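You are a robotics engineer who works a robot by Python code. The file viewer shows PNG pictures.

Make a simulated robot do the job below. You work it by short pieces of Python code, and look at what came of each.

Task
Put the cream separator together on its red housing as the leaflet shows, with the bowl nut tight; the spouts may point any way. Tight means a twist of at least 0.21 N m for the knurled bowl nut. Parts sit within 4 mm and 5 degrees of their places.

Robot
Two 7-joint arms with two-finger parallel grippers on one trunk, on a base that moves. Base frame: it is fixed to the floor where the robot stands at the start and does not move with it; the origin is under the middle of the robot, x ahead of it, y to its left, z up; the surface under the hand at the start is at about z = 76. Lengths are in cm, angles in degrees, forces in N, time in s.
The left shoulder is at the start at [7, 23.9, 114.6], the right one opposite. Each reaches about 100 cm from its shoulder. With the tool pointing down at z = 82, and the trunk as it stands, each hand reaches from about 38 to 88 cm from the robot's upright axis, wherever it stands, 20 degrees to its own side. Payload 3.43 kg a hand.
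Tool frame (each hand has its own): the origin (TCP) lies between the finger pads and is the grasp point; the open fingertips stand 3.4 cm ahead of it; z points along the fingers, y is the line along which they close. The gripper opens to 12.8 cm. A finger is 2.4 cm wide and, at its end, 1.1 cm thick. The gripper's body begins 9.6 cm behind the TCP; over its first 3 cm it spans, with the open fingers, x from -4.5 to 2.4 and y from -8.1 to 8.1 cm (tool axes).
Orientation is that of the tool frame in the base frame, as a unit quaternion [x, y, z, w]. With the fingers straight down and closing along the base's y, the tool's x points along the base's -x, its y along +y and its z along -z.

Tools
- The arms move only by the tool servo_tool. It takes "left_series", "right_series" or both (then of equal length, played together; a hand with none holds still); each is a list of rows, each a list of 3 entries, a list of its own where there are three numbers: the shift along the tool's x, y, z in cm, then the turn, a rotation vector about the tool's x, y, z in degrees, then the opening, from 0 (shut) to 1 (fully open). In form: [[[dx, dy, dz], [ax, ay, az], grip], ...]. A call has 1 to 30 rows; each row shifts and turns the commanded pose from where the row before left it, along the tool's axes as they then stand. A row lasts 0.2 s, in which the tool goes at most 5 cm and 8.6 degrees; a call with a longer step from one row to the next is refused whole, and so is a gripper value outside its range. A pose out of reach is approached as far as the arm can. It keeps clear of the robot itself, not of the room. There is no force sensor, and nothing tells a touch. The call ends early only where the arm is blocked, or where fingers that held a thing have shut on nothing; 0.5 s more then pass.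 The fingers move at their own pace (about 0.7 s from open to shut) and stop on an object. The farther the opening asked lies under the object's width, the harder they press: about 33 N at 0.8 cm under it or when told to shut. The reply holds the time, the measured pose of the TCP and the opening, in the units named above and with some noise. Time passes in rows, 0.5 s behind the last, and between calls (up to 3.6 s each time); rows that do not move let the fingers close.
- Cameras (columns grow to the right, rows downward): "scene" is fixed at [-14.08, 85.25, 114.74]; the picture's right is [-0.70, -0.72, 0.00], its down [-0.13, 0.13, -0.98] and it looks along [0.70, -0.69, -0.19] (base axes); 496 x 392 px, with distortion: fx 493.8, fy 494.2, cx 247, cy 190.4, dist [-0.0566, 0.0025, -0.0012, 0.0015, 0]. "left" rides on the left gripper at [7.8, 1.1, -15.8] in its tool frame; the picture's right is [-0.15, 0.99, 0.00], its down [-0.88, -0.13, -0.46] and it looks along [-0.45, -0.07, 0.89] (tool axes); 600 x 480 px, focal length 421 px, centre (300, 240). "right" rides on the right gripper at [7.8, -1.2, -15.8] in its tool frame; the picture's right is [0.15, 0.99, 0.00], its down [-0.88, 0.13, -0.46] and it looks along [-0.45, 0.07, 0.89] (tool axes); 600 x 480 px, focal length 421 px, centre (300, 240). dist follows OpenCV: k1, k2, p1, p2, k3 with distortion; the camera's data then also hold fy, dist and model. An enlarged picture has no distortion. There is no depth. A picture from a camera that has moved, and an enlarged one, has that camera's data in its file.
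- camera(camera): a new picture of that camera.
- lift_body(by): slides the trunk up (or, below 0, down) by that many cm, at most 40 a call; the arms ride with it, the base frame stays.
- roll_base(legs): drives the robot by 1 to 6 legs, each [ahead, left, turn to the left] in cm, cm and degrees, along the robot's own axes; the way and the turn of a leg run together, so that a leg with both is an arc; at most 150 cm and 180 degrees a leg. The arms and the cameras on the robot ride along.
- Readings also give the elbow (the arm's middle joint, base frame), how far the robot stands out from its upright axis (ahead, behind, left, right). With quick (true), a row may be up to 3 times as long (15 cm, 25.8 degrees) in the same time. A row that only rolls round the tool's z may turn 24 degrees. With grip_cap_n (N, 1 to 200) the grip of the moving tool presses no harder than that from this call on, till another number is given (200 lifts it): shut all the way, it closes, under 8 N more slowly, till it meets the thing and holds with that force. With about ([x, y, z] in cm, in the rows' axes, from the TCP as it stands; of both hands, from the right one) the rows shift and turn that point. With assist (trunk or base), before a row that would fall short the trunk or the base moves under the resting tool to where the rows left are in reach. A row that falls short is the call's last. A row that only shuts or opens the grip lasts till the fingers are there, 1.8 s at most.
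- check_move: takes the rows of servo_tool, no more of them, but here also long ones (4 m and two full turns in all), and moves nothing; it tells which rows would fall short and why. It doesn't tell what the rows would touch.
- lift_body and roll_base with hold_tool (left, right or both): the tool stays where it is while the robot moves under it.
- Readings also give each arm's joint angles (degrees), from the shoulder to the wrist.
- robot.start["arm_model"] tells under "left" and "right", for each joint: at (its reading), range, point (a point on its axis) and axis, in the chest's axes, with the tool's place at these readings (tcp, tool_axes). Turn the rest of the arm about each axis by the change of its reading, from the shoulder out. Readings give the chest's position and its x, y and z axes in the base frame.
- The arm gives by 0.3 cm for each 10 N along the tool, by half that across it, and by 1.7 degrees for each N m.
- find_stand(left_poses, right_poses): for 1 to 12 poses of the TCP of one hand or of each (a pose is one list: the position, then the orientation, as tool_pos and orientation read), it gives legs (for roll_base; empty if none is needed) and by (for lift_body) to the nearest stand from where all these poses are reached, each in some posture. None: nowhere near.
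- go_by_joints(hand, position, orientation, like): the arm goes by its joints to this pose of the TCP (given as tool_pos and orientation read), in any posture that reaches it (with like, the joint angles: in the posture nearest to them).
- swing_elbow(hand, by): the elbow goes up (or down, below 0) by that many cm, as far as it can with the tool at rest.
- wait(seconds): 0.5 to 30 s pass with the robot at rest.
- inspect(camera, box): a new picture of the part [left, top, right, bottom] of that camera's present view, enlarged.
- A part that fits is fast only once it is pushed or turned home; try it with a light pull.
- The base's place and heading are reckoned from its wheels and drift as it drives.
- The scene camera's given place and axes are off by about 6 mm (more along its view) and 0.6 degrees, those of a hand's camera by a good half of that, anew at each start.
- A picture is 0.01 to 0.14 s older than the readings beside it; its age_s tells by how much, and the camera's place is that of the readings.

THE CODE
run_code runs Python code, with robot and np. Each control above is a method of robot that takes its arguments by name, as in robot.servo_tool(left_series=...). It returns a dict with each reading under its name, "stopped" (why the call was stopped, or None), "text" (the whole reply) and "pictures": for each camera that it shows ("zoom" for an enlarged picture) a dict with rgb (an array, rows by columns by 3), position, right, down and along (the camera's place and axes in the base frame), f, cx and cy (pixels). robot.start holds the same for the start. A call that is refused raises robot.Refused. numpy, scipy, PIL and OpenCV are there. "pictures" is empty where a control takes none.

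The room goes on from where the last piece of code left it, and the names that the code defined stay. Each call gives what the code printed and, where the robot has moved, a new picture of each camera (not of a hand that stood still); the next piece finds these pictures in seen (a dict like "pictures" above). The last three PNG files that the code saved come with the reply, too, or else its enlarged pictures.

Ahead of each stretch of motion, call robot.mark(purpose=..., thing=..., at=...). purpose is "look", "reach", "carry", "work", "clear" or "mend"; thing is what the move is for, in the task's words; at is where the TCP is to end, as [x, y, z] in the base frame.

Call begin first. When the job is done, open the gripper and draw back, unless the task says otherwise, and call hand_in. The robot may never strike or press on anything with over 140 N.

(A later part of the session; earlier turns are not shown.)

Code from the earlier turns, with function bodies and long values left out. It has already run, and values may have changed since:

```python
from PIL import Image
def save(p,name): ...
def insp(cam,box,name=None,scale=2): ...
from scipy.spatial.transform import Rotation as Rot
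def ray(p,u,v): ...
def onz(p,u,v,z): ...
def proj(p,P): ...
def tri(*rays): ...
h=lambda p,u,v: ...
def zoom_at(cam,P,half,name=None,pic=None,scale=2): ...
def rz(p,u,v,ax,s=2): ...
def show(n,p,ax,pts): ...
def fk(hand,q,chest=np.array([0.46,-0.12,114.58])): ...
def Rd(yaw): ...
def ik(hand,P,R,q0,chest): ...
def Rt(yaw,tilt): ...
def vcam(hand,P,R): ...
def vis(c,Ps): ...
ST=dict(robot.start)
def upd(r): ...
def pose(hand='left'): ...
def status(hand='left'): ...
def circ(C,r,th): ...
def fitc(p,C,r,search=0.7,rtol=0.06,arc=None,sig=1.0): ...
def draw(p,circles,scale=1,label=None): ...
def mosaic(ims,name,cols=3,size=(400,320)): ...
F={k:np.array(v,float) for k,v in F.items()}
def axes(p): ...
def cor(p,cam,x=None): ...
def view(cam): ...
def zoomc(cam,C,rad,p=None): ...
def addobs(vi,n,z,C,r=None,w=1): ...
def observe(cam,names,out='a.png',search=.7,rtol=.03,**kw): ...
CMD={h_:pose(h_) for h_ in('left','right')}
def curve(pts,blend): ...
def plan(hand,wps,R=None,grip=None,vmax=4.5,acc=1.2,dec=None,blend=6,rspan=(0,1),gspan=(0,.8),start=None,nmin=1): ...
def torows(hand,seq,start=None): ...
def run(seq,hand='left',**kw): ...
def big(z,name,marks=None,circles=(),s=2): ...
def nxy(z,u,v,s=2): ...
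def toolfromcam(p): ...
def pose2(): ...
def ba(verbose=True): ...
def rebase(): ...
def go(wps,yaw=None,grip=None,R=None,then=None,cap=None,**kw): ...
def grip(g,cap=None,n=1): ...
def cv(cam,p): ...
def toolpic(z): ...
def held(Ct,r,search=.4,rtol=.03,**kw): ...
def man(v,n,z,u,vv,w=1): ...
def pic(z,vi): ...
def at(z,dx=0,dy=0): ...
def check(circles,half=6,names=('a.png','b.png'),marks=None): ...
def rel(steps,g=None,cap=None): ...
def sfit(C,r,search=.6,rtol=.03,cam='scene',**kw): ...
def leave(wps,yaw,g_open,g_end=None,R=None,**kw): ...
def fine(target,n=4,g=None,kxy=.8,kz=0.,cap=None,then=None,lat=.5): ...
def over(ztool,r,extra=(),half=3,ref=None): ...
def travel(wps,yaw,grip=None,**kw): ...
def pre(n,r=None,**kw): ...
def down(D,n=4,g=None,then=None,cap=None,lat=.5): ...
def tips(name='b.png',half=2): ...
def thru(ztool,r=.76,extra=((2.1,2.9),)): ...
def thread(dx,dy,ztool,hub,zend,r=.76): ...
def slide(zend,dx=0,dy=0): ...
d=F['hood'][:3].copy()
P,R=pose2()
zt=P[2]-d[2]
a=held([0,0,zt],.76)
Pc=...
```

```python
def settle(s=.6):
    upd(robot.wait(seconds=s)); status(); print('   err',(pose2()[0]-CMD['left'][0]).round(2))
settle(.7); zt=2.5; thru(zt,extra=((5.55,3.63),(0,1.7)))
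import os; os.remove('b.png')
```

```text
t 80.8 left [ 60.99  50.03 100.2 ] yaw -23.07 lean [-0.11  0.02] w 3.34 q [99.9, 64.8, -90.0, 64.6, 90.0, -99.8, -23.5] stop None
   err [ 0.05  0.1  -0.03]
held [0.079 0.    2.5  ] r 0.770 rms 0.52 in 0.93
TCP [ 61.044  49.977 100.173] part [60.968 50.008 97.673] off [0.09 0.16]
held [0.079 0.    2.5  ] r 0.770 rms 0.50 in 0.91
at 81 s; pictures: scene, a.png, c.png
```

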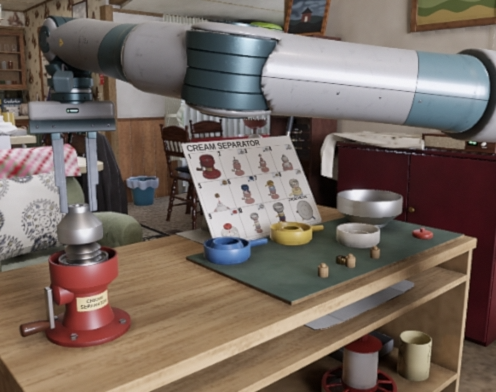

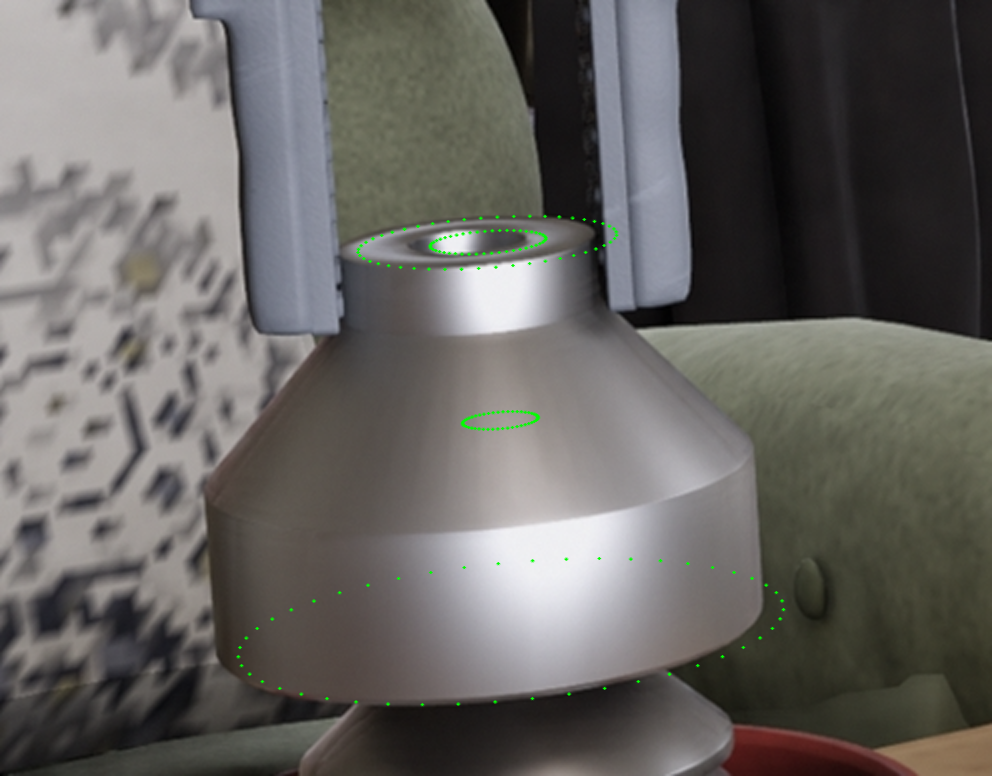

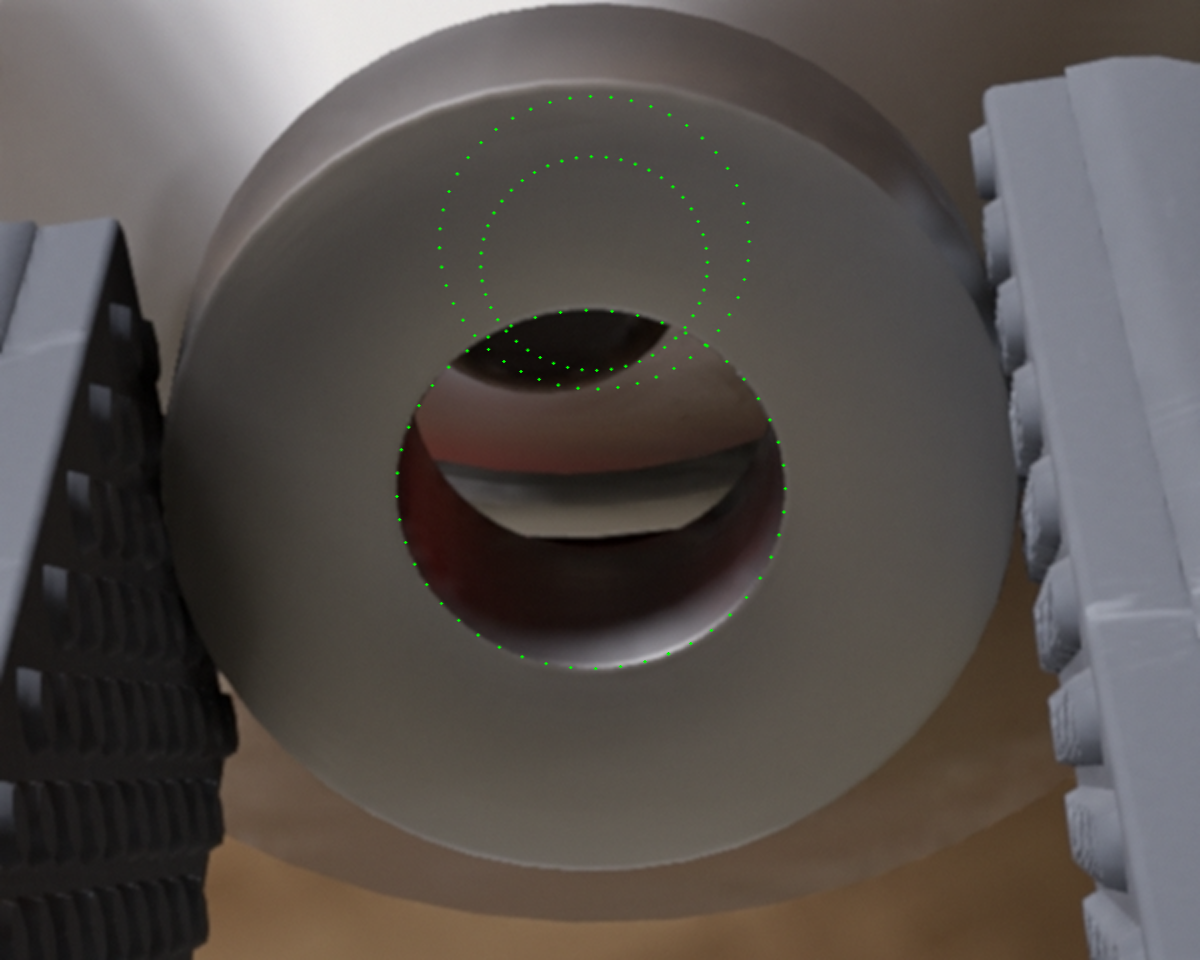

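```python
ok=thread(-.06,-.16,2.5,1.35,96.4)
P,R=pose2(); check([(at(P[2]-2.5),1.7),(at(P[2]-2.5-5.55),3.66),(at(88.87),3.98)],4)
```

```text
t 82.1 left [60.87 49.76 98.07] yaw -23.07 lean [-0.11  0.02] w 3.34 q [97.7, 65.7, -89.9, 66.6, 90.0, -97.7, -22.4] stop None
   err [-0.07  0.05 -0.14] [ 0.02  0.11 -0.07]
held [ 0.077 -0.     2.5  ] r 0.770 rms 0.49 in 0.93
blocked by -0.15129073239941704
at 82 s; pictures: scene, left, c.png, a.png, b.png
```

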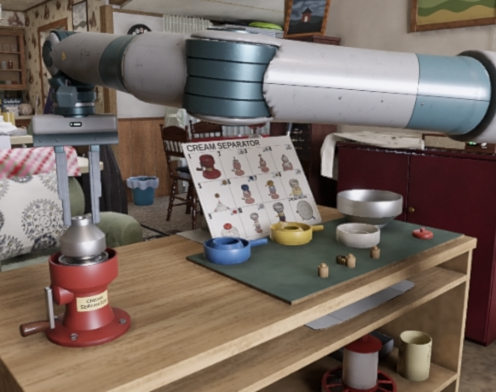

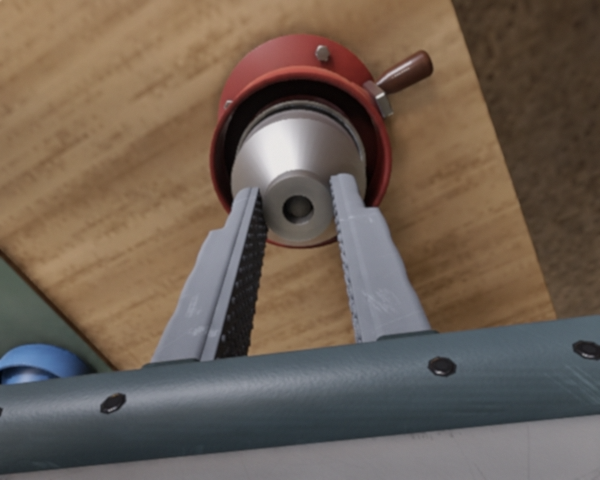

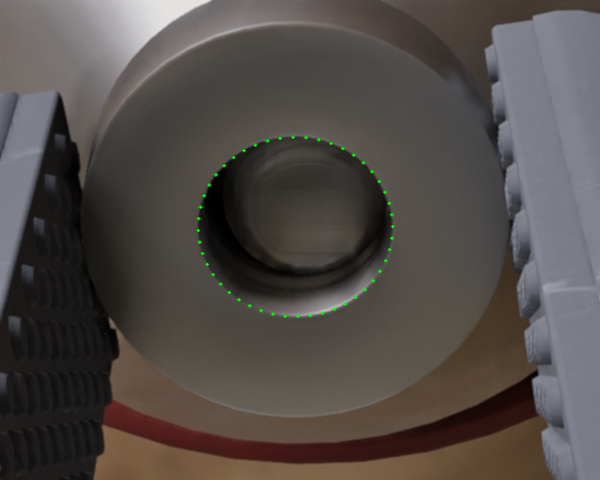

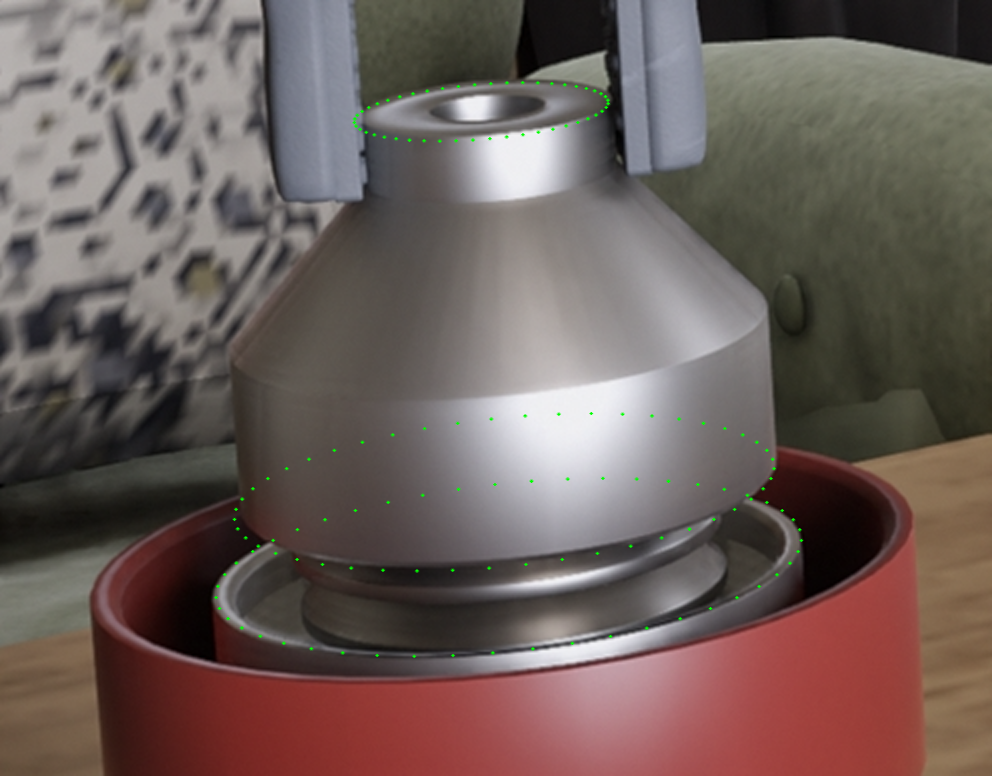

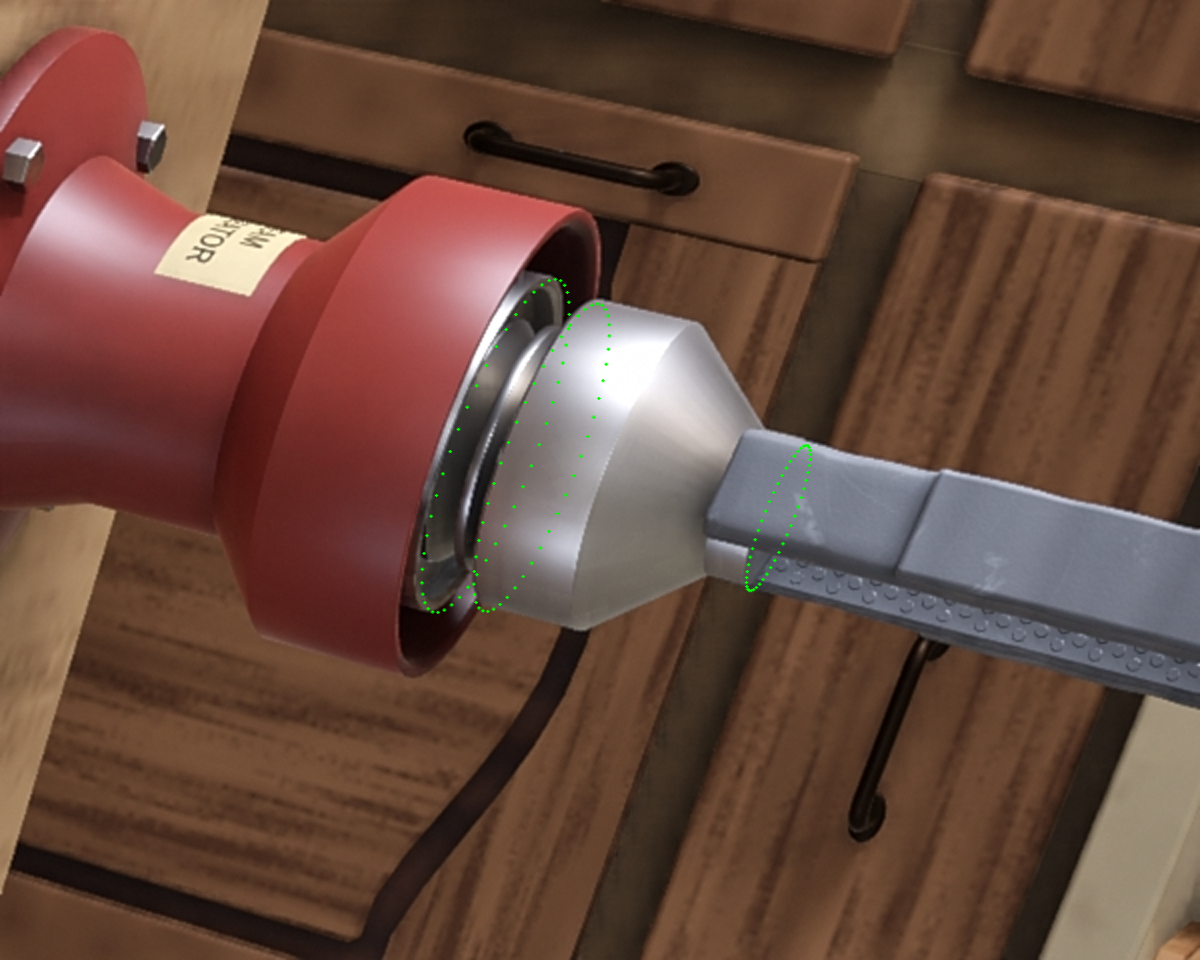

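```python
slide(96.1,.04,.07)
check([(at(93.8),1.7),(at(95.13),.5),(at(88.87),3.98)],4)
```

```text
t 83.1 left [60.93 49.74 96.2 ] yaw -23.07 lean [0. 0.] w 3.34 q [95.8, 66.0, -89.8, 66.8, 90.0, -95.8, -22.4] stop None
   err [-0.05 -0.04 -0.08] [-0.   -0.   -0.07]
at [60.926 49.742 96.263] short by 0.16283555144167394
at 83 s; pictures: scene, left, a.png, b.png
```

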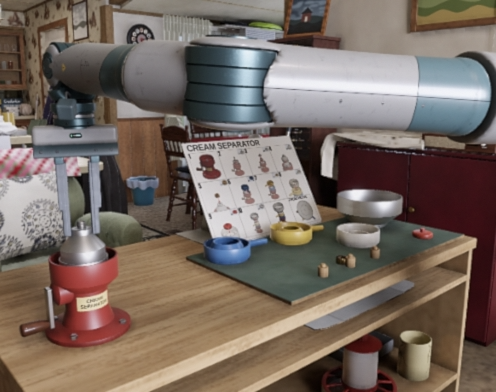

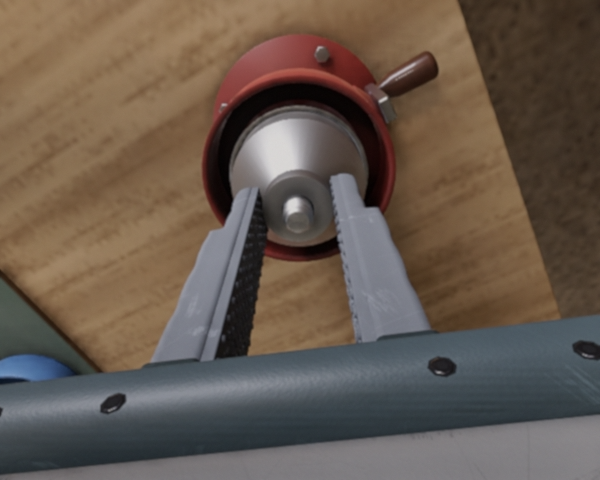

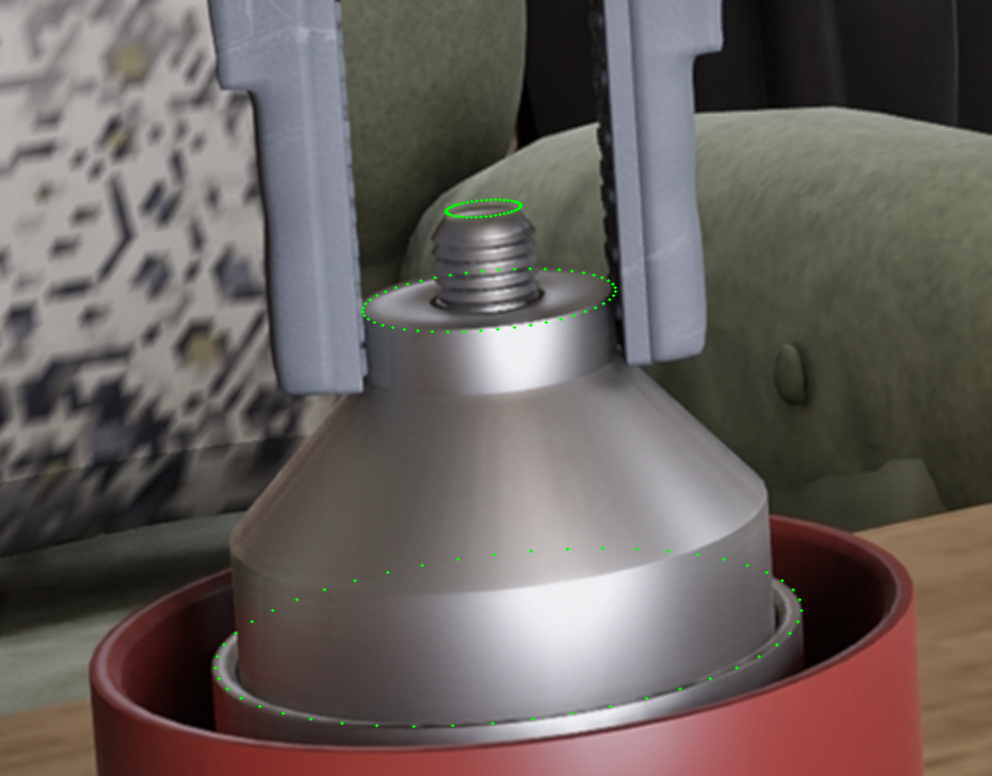

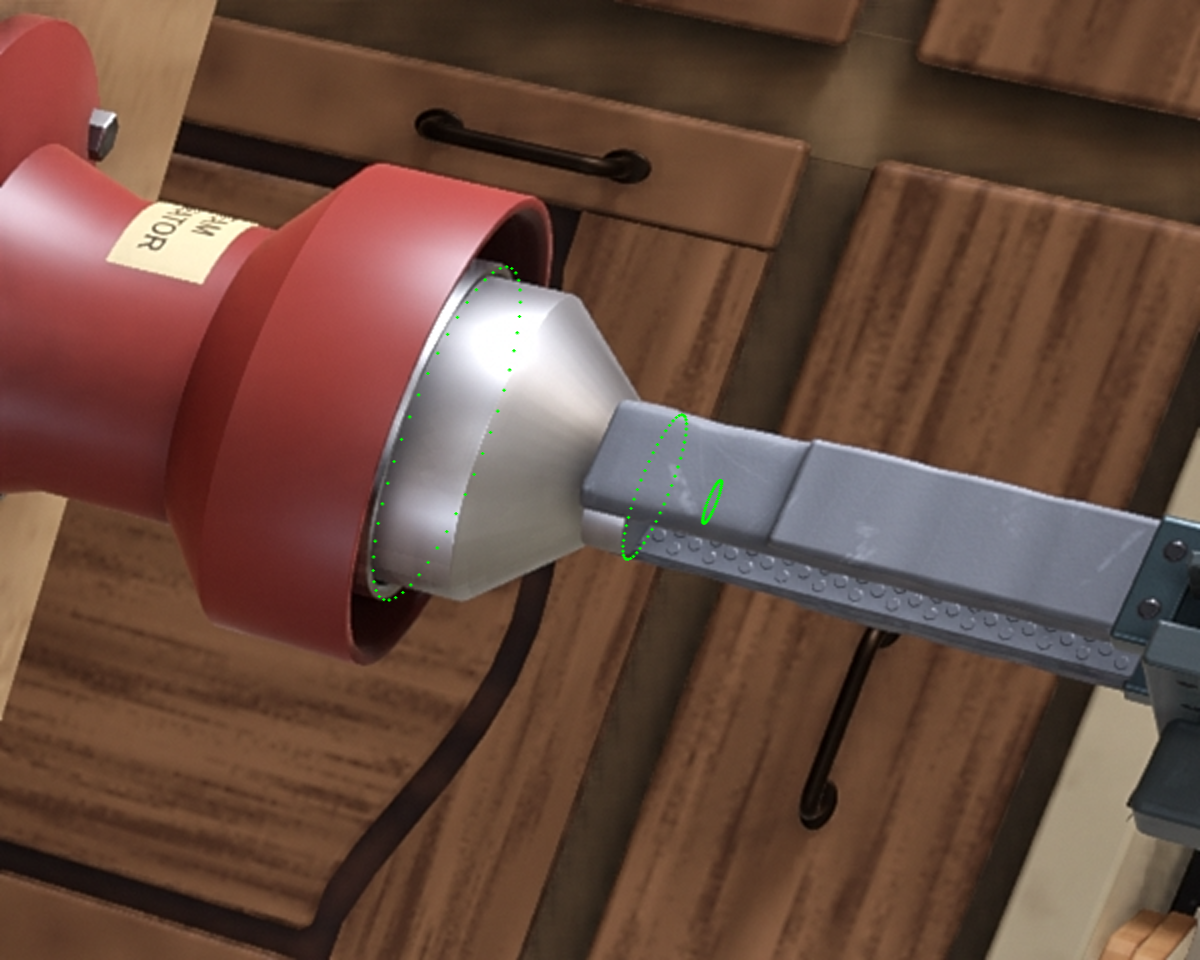

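```python
robot.mark(purpose='clear',thing='bowl hood',at=at(101).tolist())
grip(.38)
d=F['nut'][:3].copy(); robot.mark(purpose='reach',thing='bowl nut',at=(d+[0,0,2.3]).tolist())
Pc=CMD['left'][0]
travel([[Pc[0],Pc[1],104],[d[0]+.15,d[1]+.05,94],d+[0.15,.05,5.8]],-12.5,.36,blend=5,dec=.8)
W=pre('nut'); tips()
check([(at(93.78),1.7),(at(95.13),.5),(at(88.87),3.98)],4,names=('a.png',))
```

```text
t 83.7 left [60.8  49.79 96.21] yaw -23.07 lean [-0.09  0.14] w 4.84 q [95.7, 66.1, -89.7, 66.9, 90.0, -95.7, -22.4] stop None
   err [-0.18  0.01 -0.07] [ 0.14  0.09 -0.07]
t 89.0 left [48.49 -7.48 83.77] yaw -12.40 lean [0.02 0.23] w 4.54 q [86.4, 27.7, -97.6, 119.4, 82.5, -83.5, 79.7] stop None
   err [-0.09 -0.11 -0.27] [ 0.23 -0.02  0.1 ]
held [-0.022 -0.061  5.51 ] r 1.497 rms 0.38 in 0.57
TCP [48.469 -7.435 83.747] part [48.481 -7.486 78.237] vs model [ 0.05 -0.06 -0.  ] shift needed [ 0.01 -0.05]
at 89 s; pictures: scene, left, c.png, b.png, a.png
```

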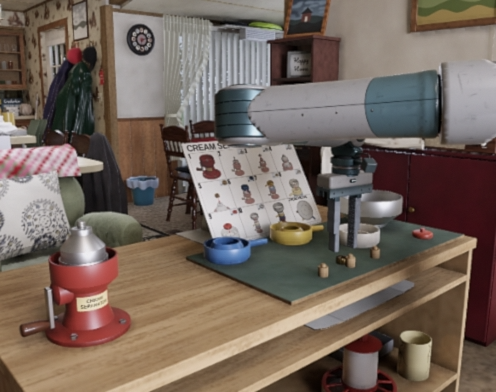

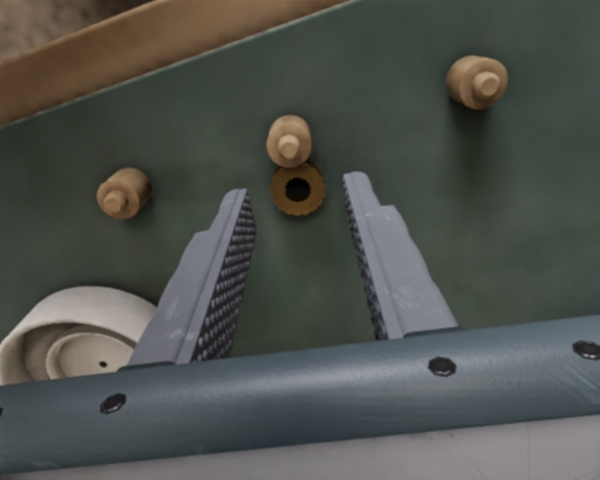

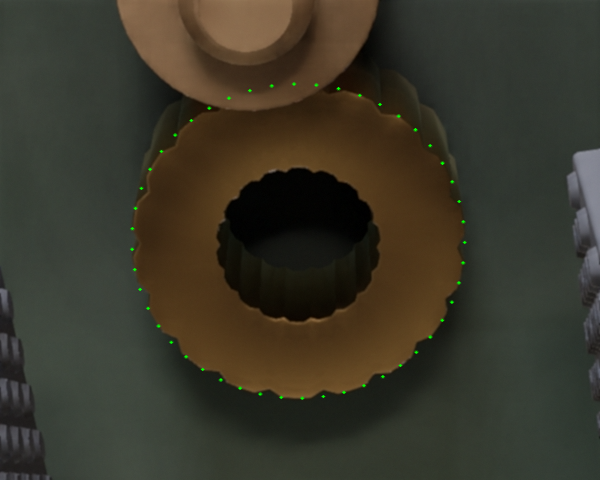

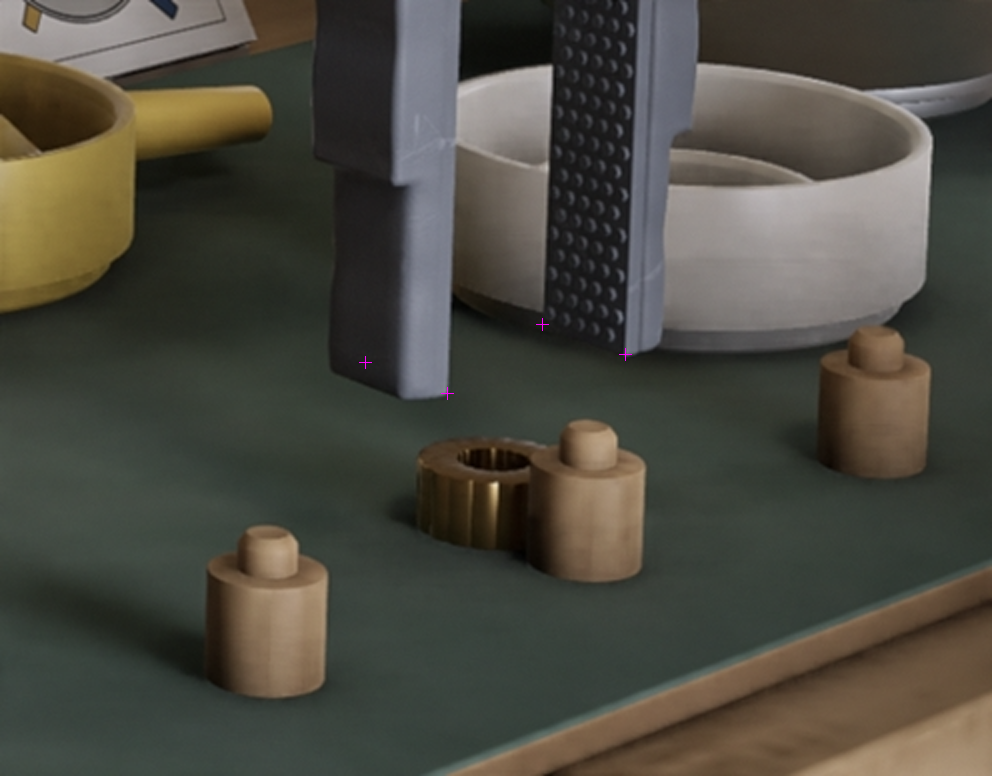

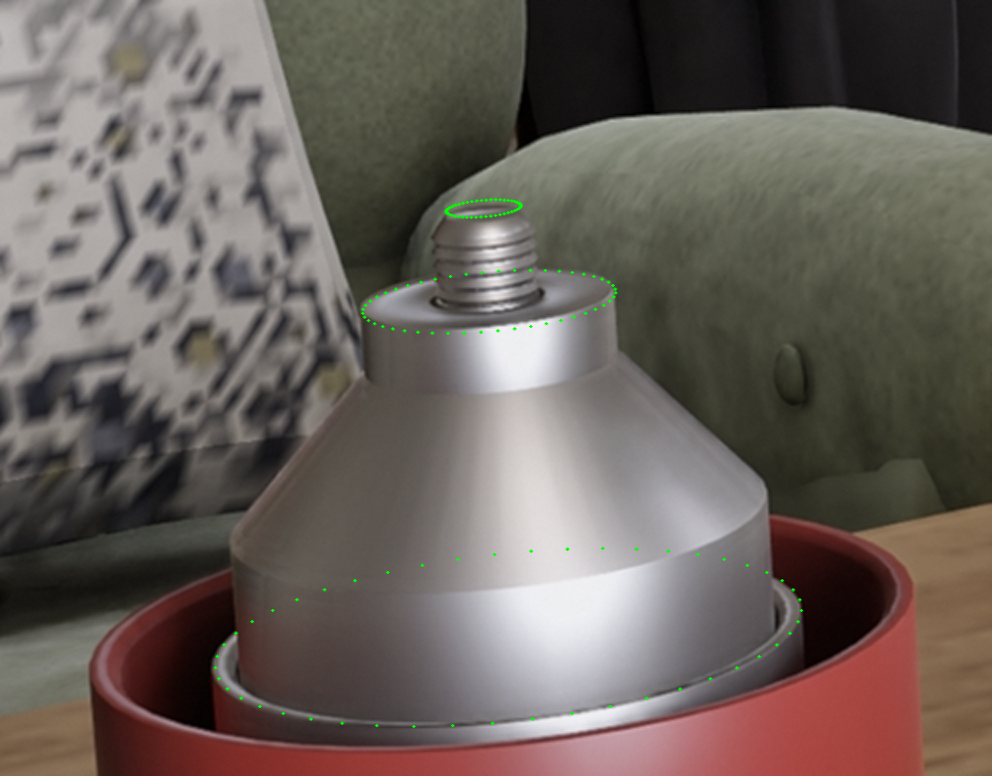

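```python
down([0,-.03,-3.15],g=.32); W=pre('nut'); P,R=pose2(); e=W+[0,0,2.3]-P; print(e)
if np.abs(e).max()<.4:
    rel([(e[0],e[1],e[2],0,.29),(0,0,0,0,0)],cap=15); P,R=pose2(); print(P-d); tips(); a=held([0,0,2.3],1.5); Image.fromarray(a[2]).save('c.png'); a2=held([0,0,2.3],.72)
```

```text
t 90.1 left [48.54 -7.28 80.69] yaw -12.40 lean [-0.09  0.24] w 4.05 q [83.6, 27.5, -99.2, 118.1, 79.0, -82.1, 79.3] stop None
   err [-0.04  0.12 -0.2 ] [0.24 0.09 0.1 ]
held [ 0.011 -0.12   2.441] r 1.497 rms 0.41 in 0.53
TCP [48.526 -7.29  80.678] part [48.486 -7.398 78.237] vs model [ 0.06  0.02 -0.  ] shift needed [-0.04 -0.11]
[-0.04  -0.108 -0.141]
t 91.2 left [48.32 -7.3  80.5 ] yaw -12.40 lean [0.01 0.11] w 2.9 q [83.3, 27.5, -99.2, 118.3, 78.7, -82.0, 79.5] stop None
   err [-0.22  0.21 -0.25] [ 0.11 -0.01  0.1 ]
[-0.056  0.044  2.317]
held [-0.105 -0.011  2.3  ] r 1.501 rms 0.49 in 0.51
held [-0.107 -0.007  2.3  ] r 0.736 rms 0.47 in 0.68
at 91 s; pictures: scene, left, b.png, c.png
```

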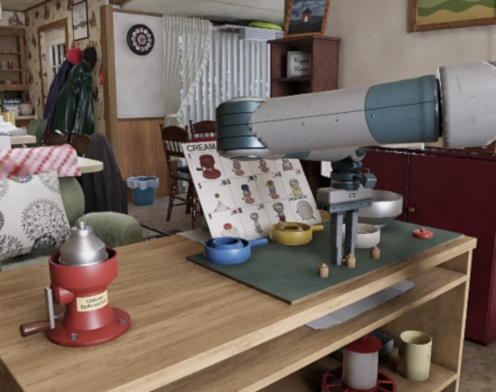

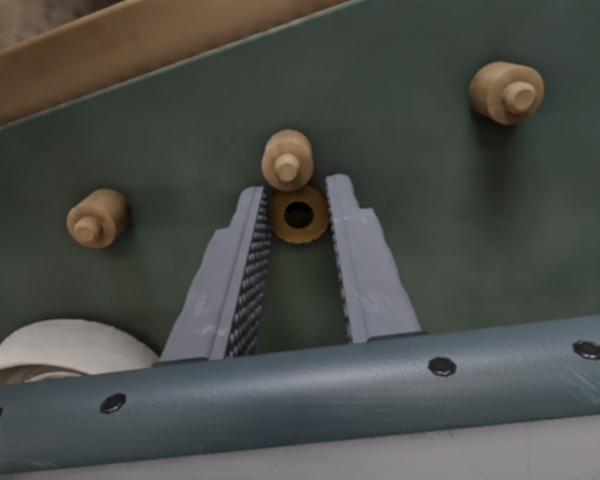

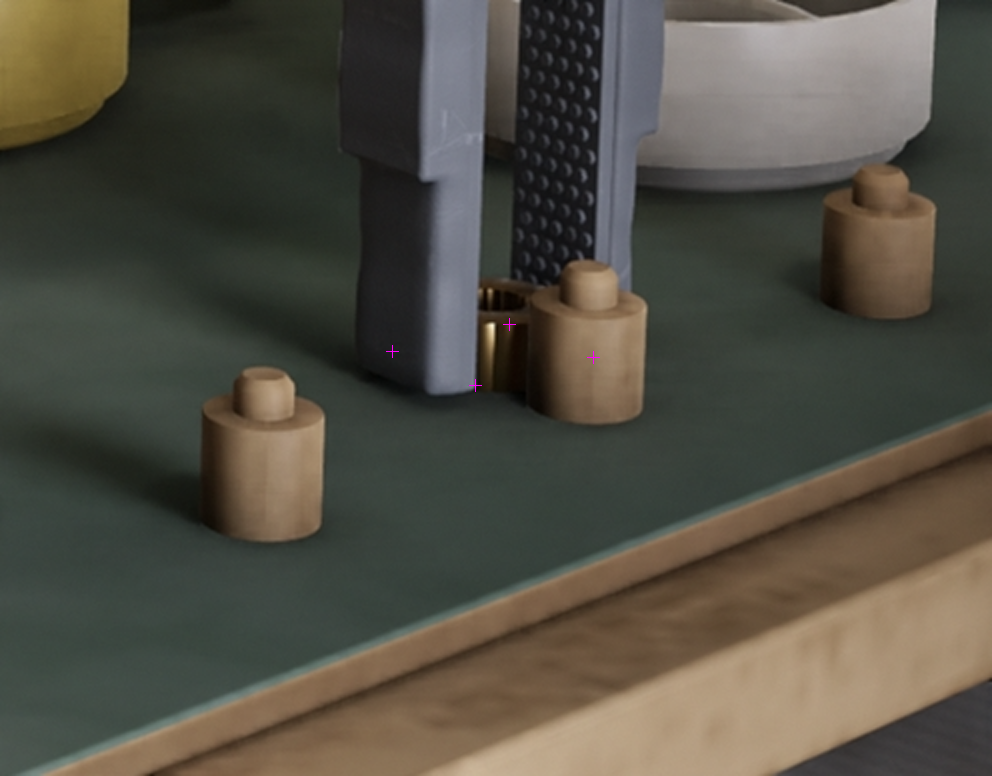

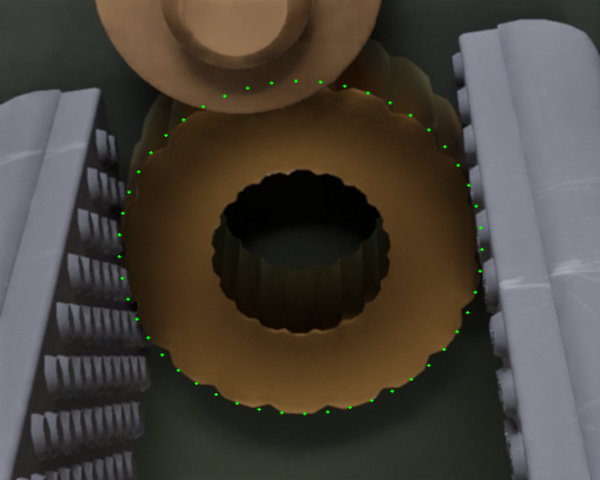

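```python
NO=np.array([-.08,-.005,0])
def nutpos(z,yaw,o=(0.05,.03)): return at(z,*o)-Rd(yaw)@NO
Pc=CMD['left'][0]
sq=plan('left',[Pc+[1,-.2,14],at(103,-3,-14),nutpos(103,160),nutpos(99.6,160)],Rd(160),blend=6,dec=.6,rspan=(.06,.95))
c=robot.check_move(left_series=torows('left',sq)[:30]); print(len(sq),c['text'])
if 'every row' in c['text']:
    robot.mark(purpose='carry',thing='bowl nut',at=at(98.6).tolist())
    r=run(sq); print([l for l in r['text'].split('\n') if 'allow' in l])
    thru(2.25,.735,extra=((0,1.5),(1.45,1.5)))
```

```text
32 every row is in reach
t 99.4 left [60.95 49.74 99.23] yaw 159.85 lean [ 0.32 -0.17] w 2.9 q [101.6, 65.3, -94.3, 65.9, 92.0, -97.3, 160.3] stop None
   err [-0.05 -0.11 -0.37] [-0.17 -0.32 -0.15]
["left joints allow a turn about the tool's z of: [330.0, -10.0]"]
held [-0.085 -0.001  2.25 ] r 0.739 rms 0.58 in 0.58
TCP [60.945 49.606 99.326] part [60.876 49.631 97.075] off [-0.   -0.22]
held [-0.085 -0.001  2.25 ] r 0.739 rms 0.57 in 0.58
at 99 s; pictures: scene, left, a.png, b.png, c.png
```

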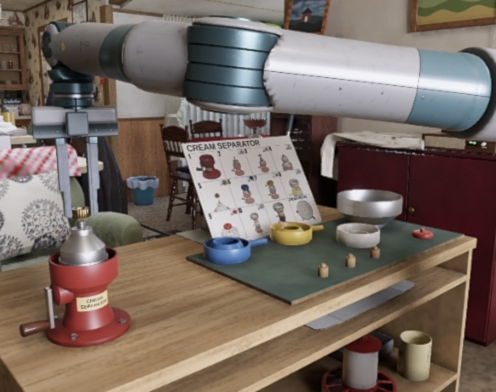

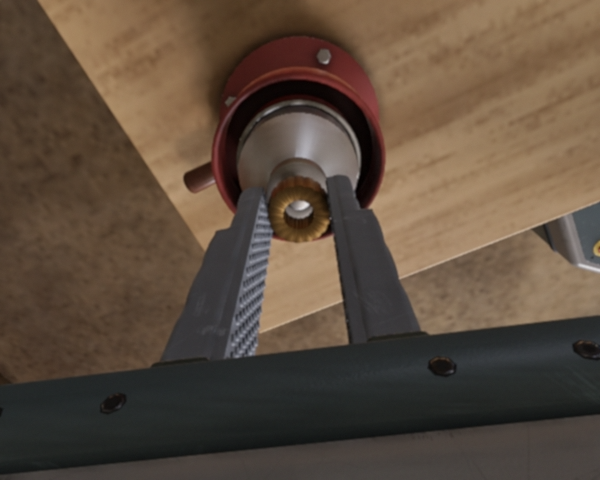

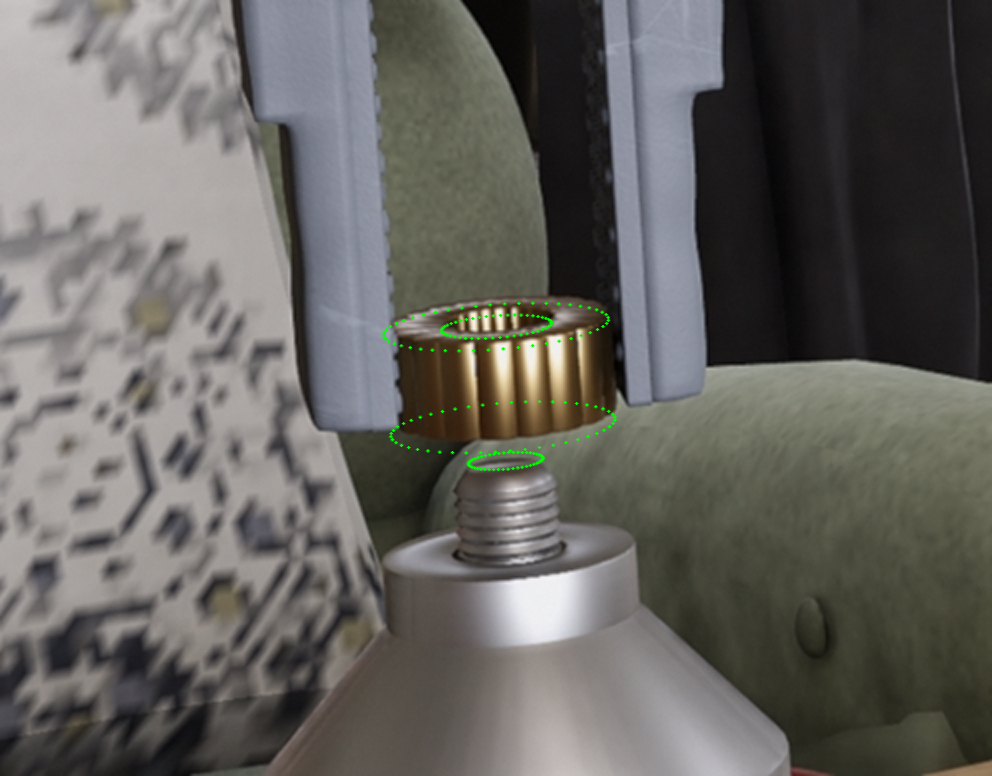

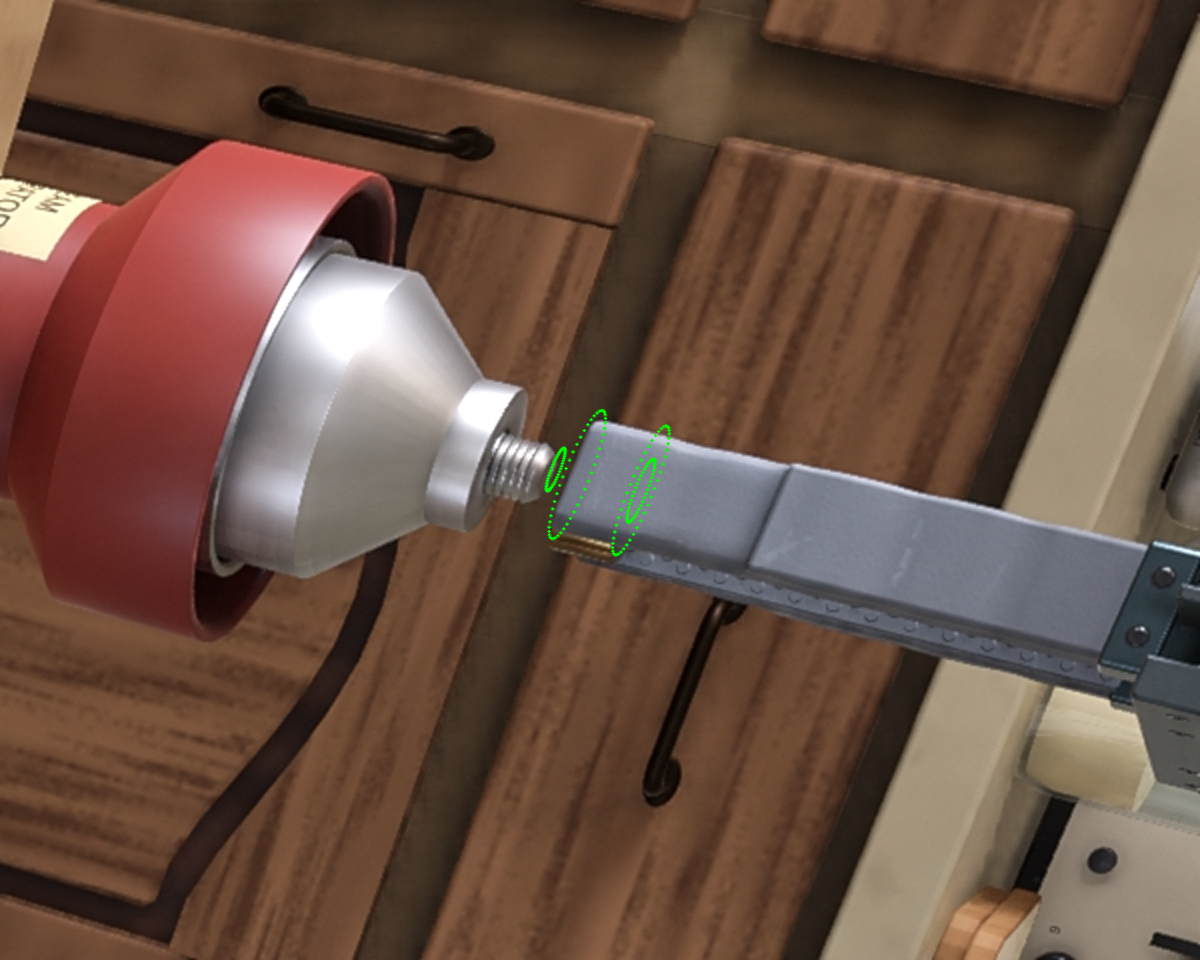

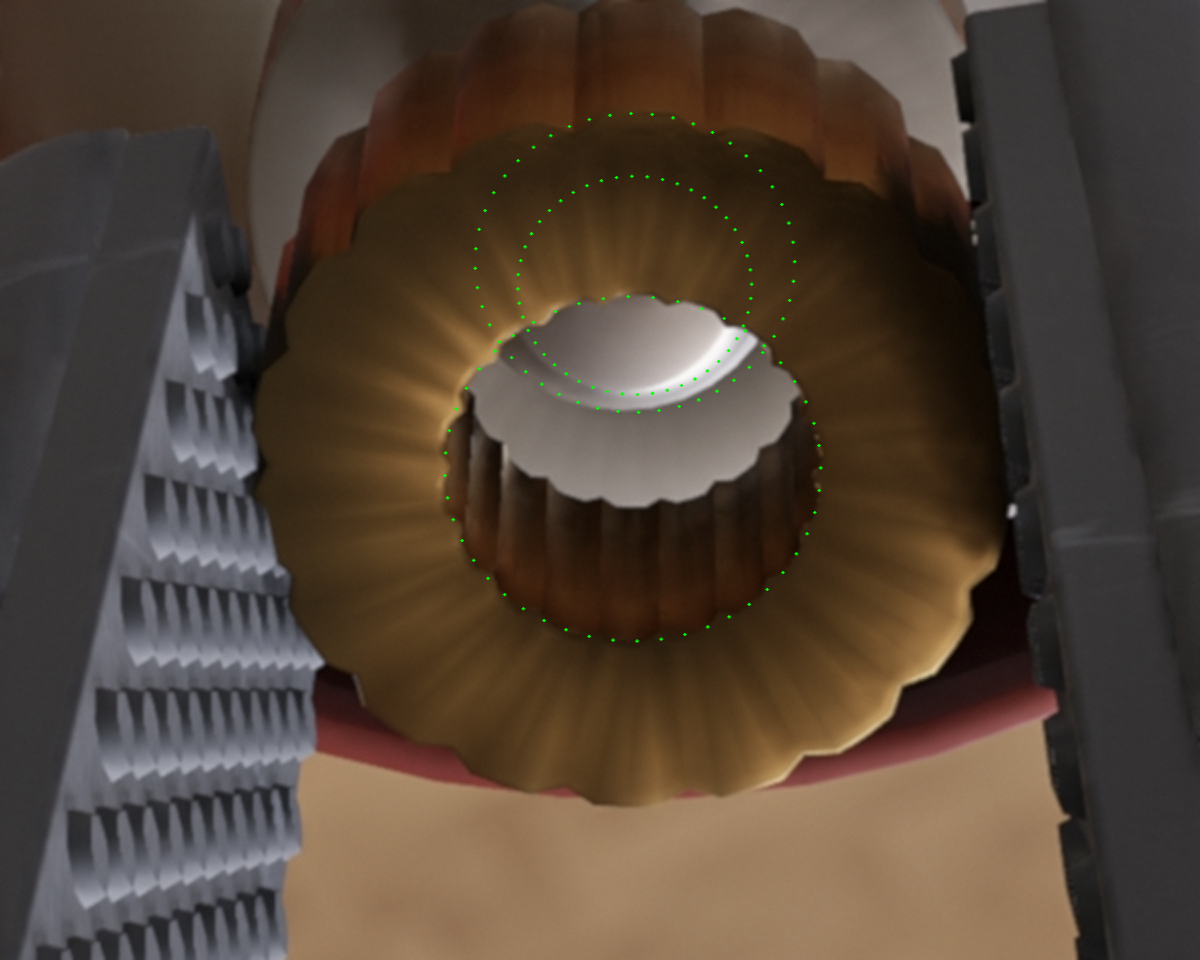

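```python
def nutlook(ztop=None):
    P,R=pose2(); ztop=P[2]-2.2 if ztop is None else ztop
    z=zoomc('scene',at(94),2); big(z,'a.png',None,[(at(ztop),1.5),(at(93.78),1.7)])
    zl=toolpic(insp('left',[250,170,350,250])); big(zl,'c.png'); print('TCP',P,'cmd',CMD['left'][0],'nut top if no slip',round(ztop,2)); return z,zl
rel([(0,.03,-.5),(0,0,-.35),(0,0,-.3)])
N0=nutlook()
```

```text
t 100.4 left [60.97 49.75 98.33] yaw 159.85 lean [ 0.32 -0.17] w 2.9 q [100.5, 65.6, -94.2, 66.2, 91.9, -96.2, 160.3] stop None
   err [-0.03 -0.13 -0.12] [-0.17 -0.32 -0.15]
TCP [60.912 49.641 98.332] cmd [61.003 49.878 98.45 ] nut top if no slip 96.13
at 100 s; pictures: scene, left, a.png, c.png
```

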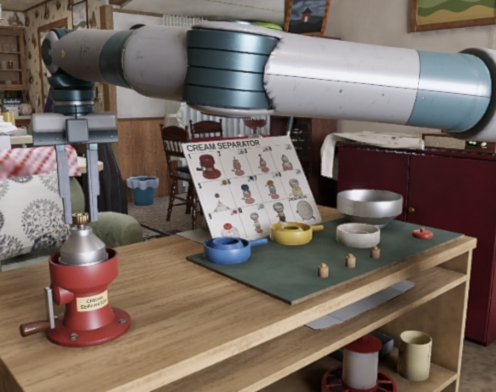

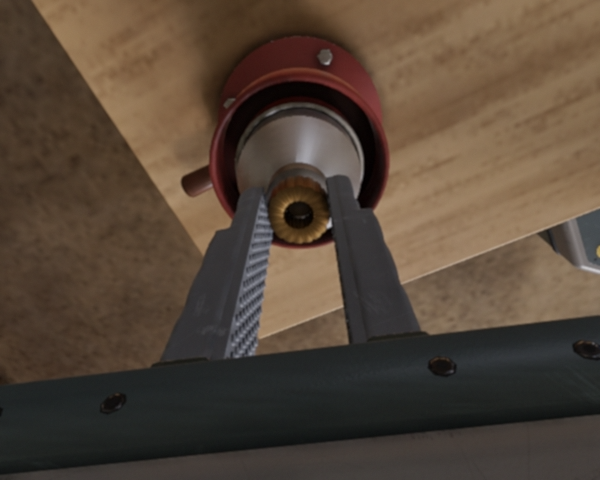

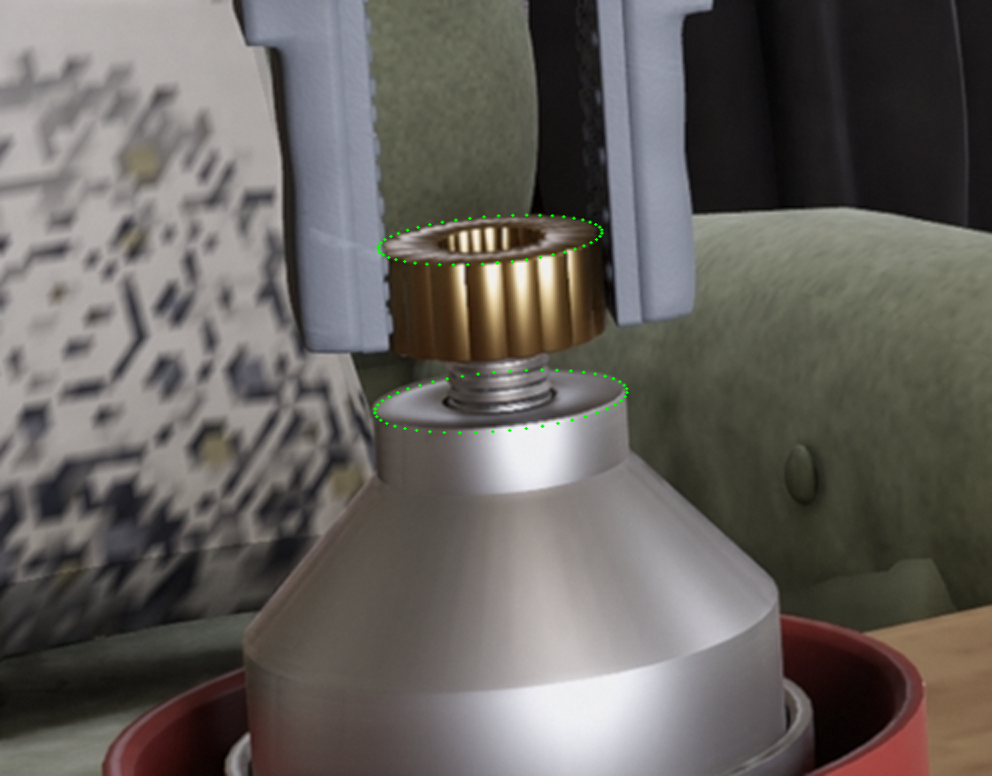

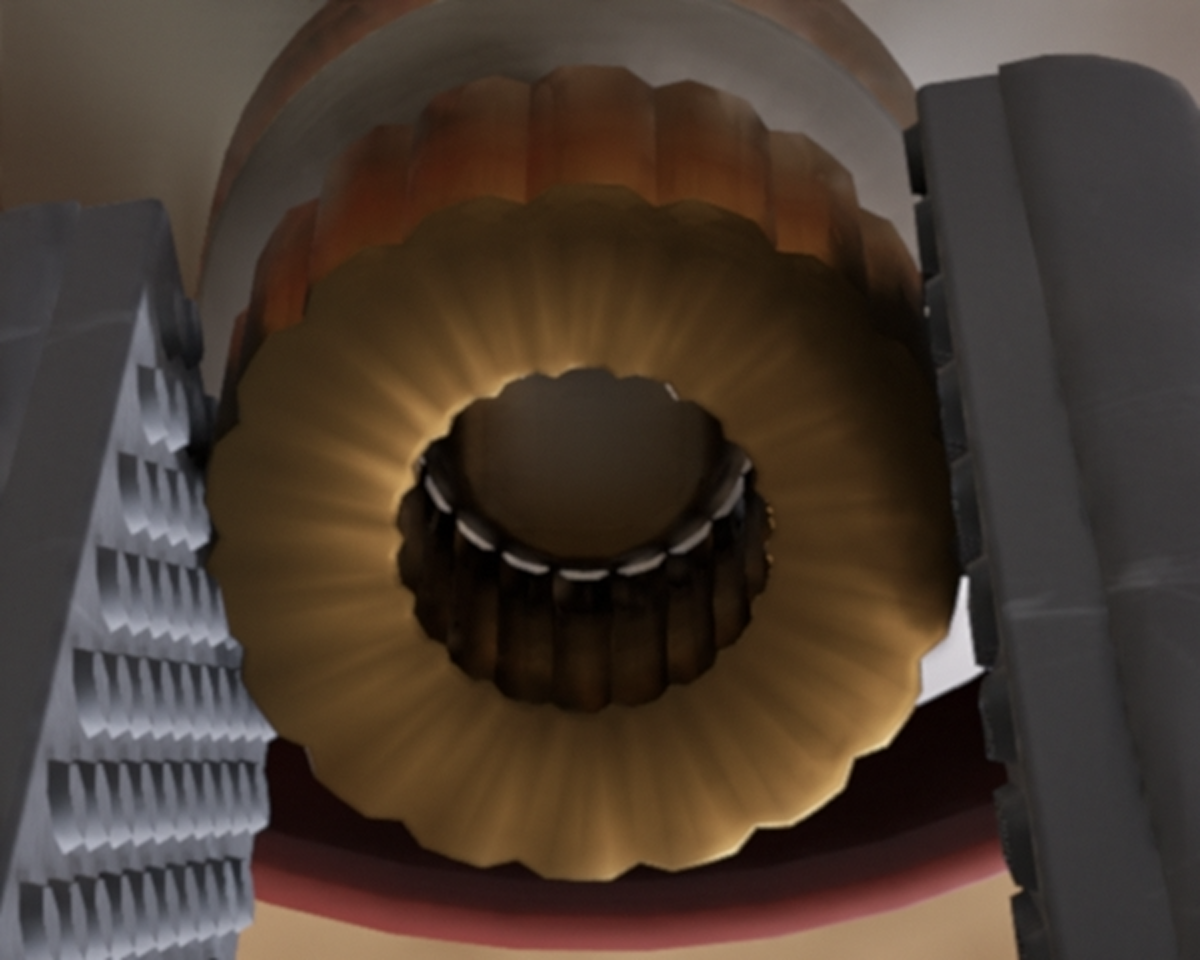

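```python
YAW=160.
def screwseq(dyaw,dz,g,step=20,start=None,dxy=(0,0)):
    P,R=start or CMD['left']; A=P+R@NO; n=int(np.ceil(abs(dyaw)/step)); seq=[]
    for i in range(1,n+1):
        Ri=Rot.from_euler('z',dyaw*i/n,degrees=True).as_matrix()@R
        seq.append((A+np.array([dxy[0],dxy[1],dz])*i/n-Ri@NO,Ri,g))
    return seq
robot.mark(purpose='work',thing='bowl nut',at=at(97.3).tolist())
try:
    run(screwseq(-180,-.2,0)); YAW-=180
    N1=nutlook()
except robot.Refused as e: print(e)
```

```text
t 102.7 left [60.74 49.88 97.98] yaw -20.04 lean [ 0.09 -0.13] w 2.89 q [99.8, 65.6, -93.4, 66.0, 91.6, -96.5, -19.8] stop None
   err [-0.12 -0.06 -0.27] [-0.13 -0.09 -0.04]
TCP [60.808 49.844 97.975] cmd [60.857 49.942 98.25 ] nut top if no slip 95.77
at 103 s; pictures: scene, left, a.png, c.png
```

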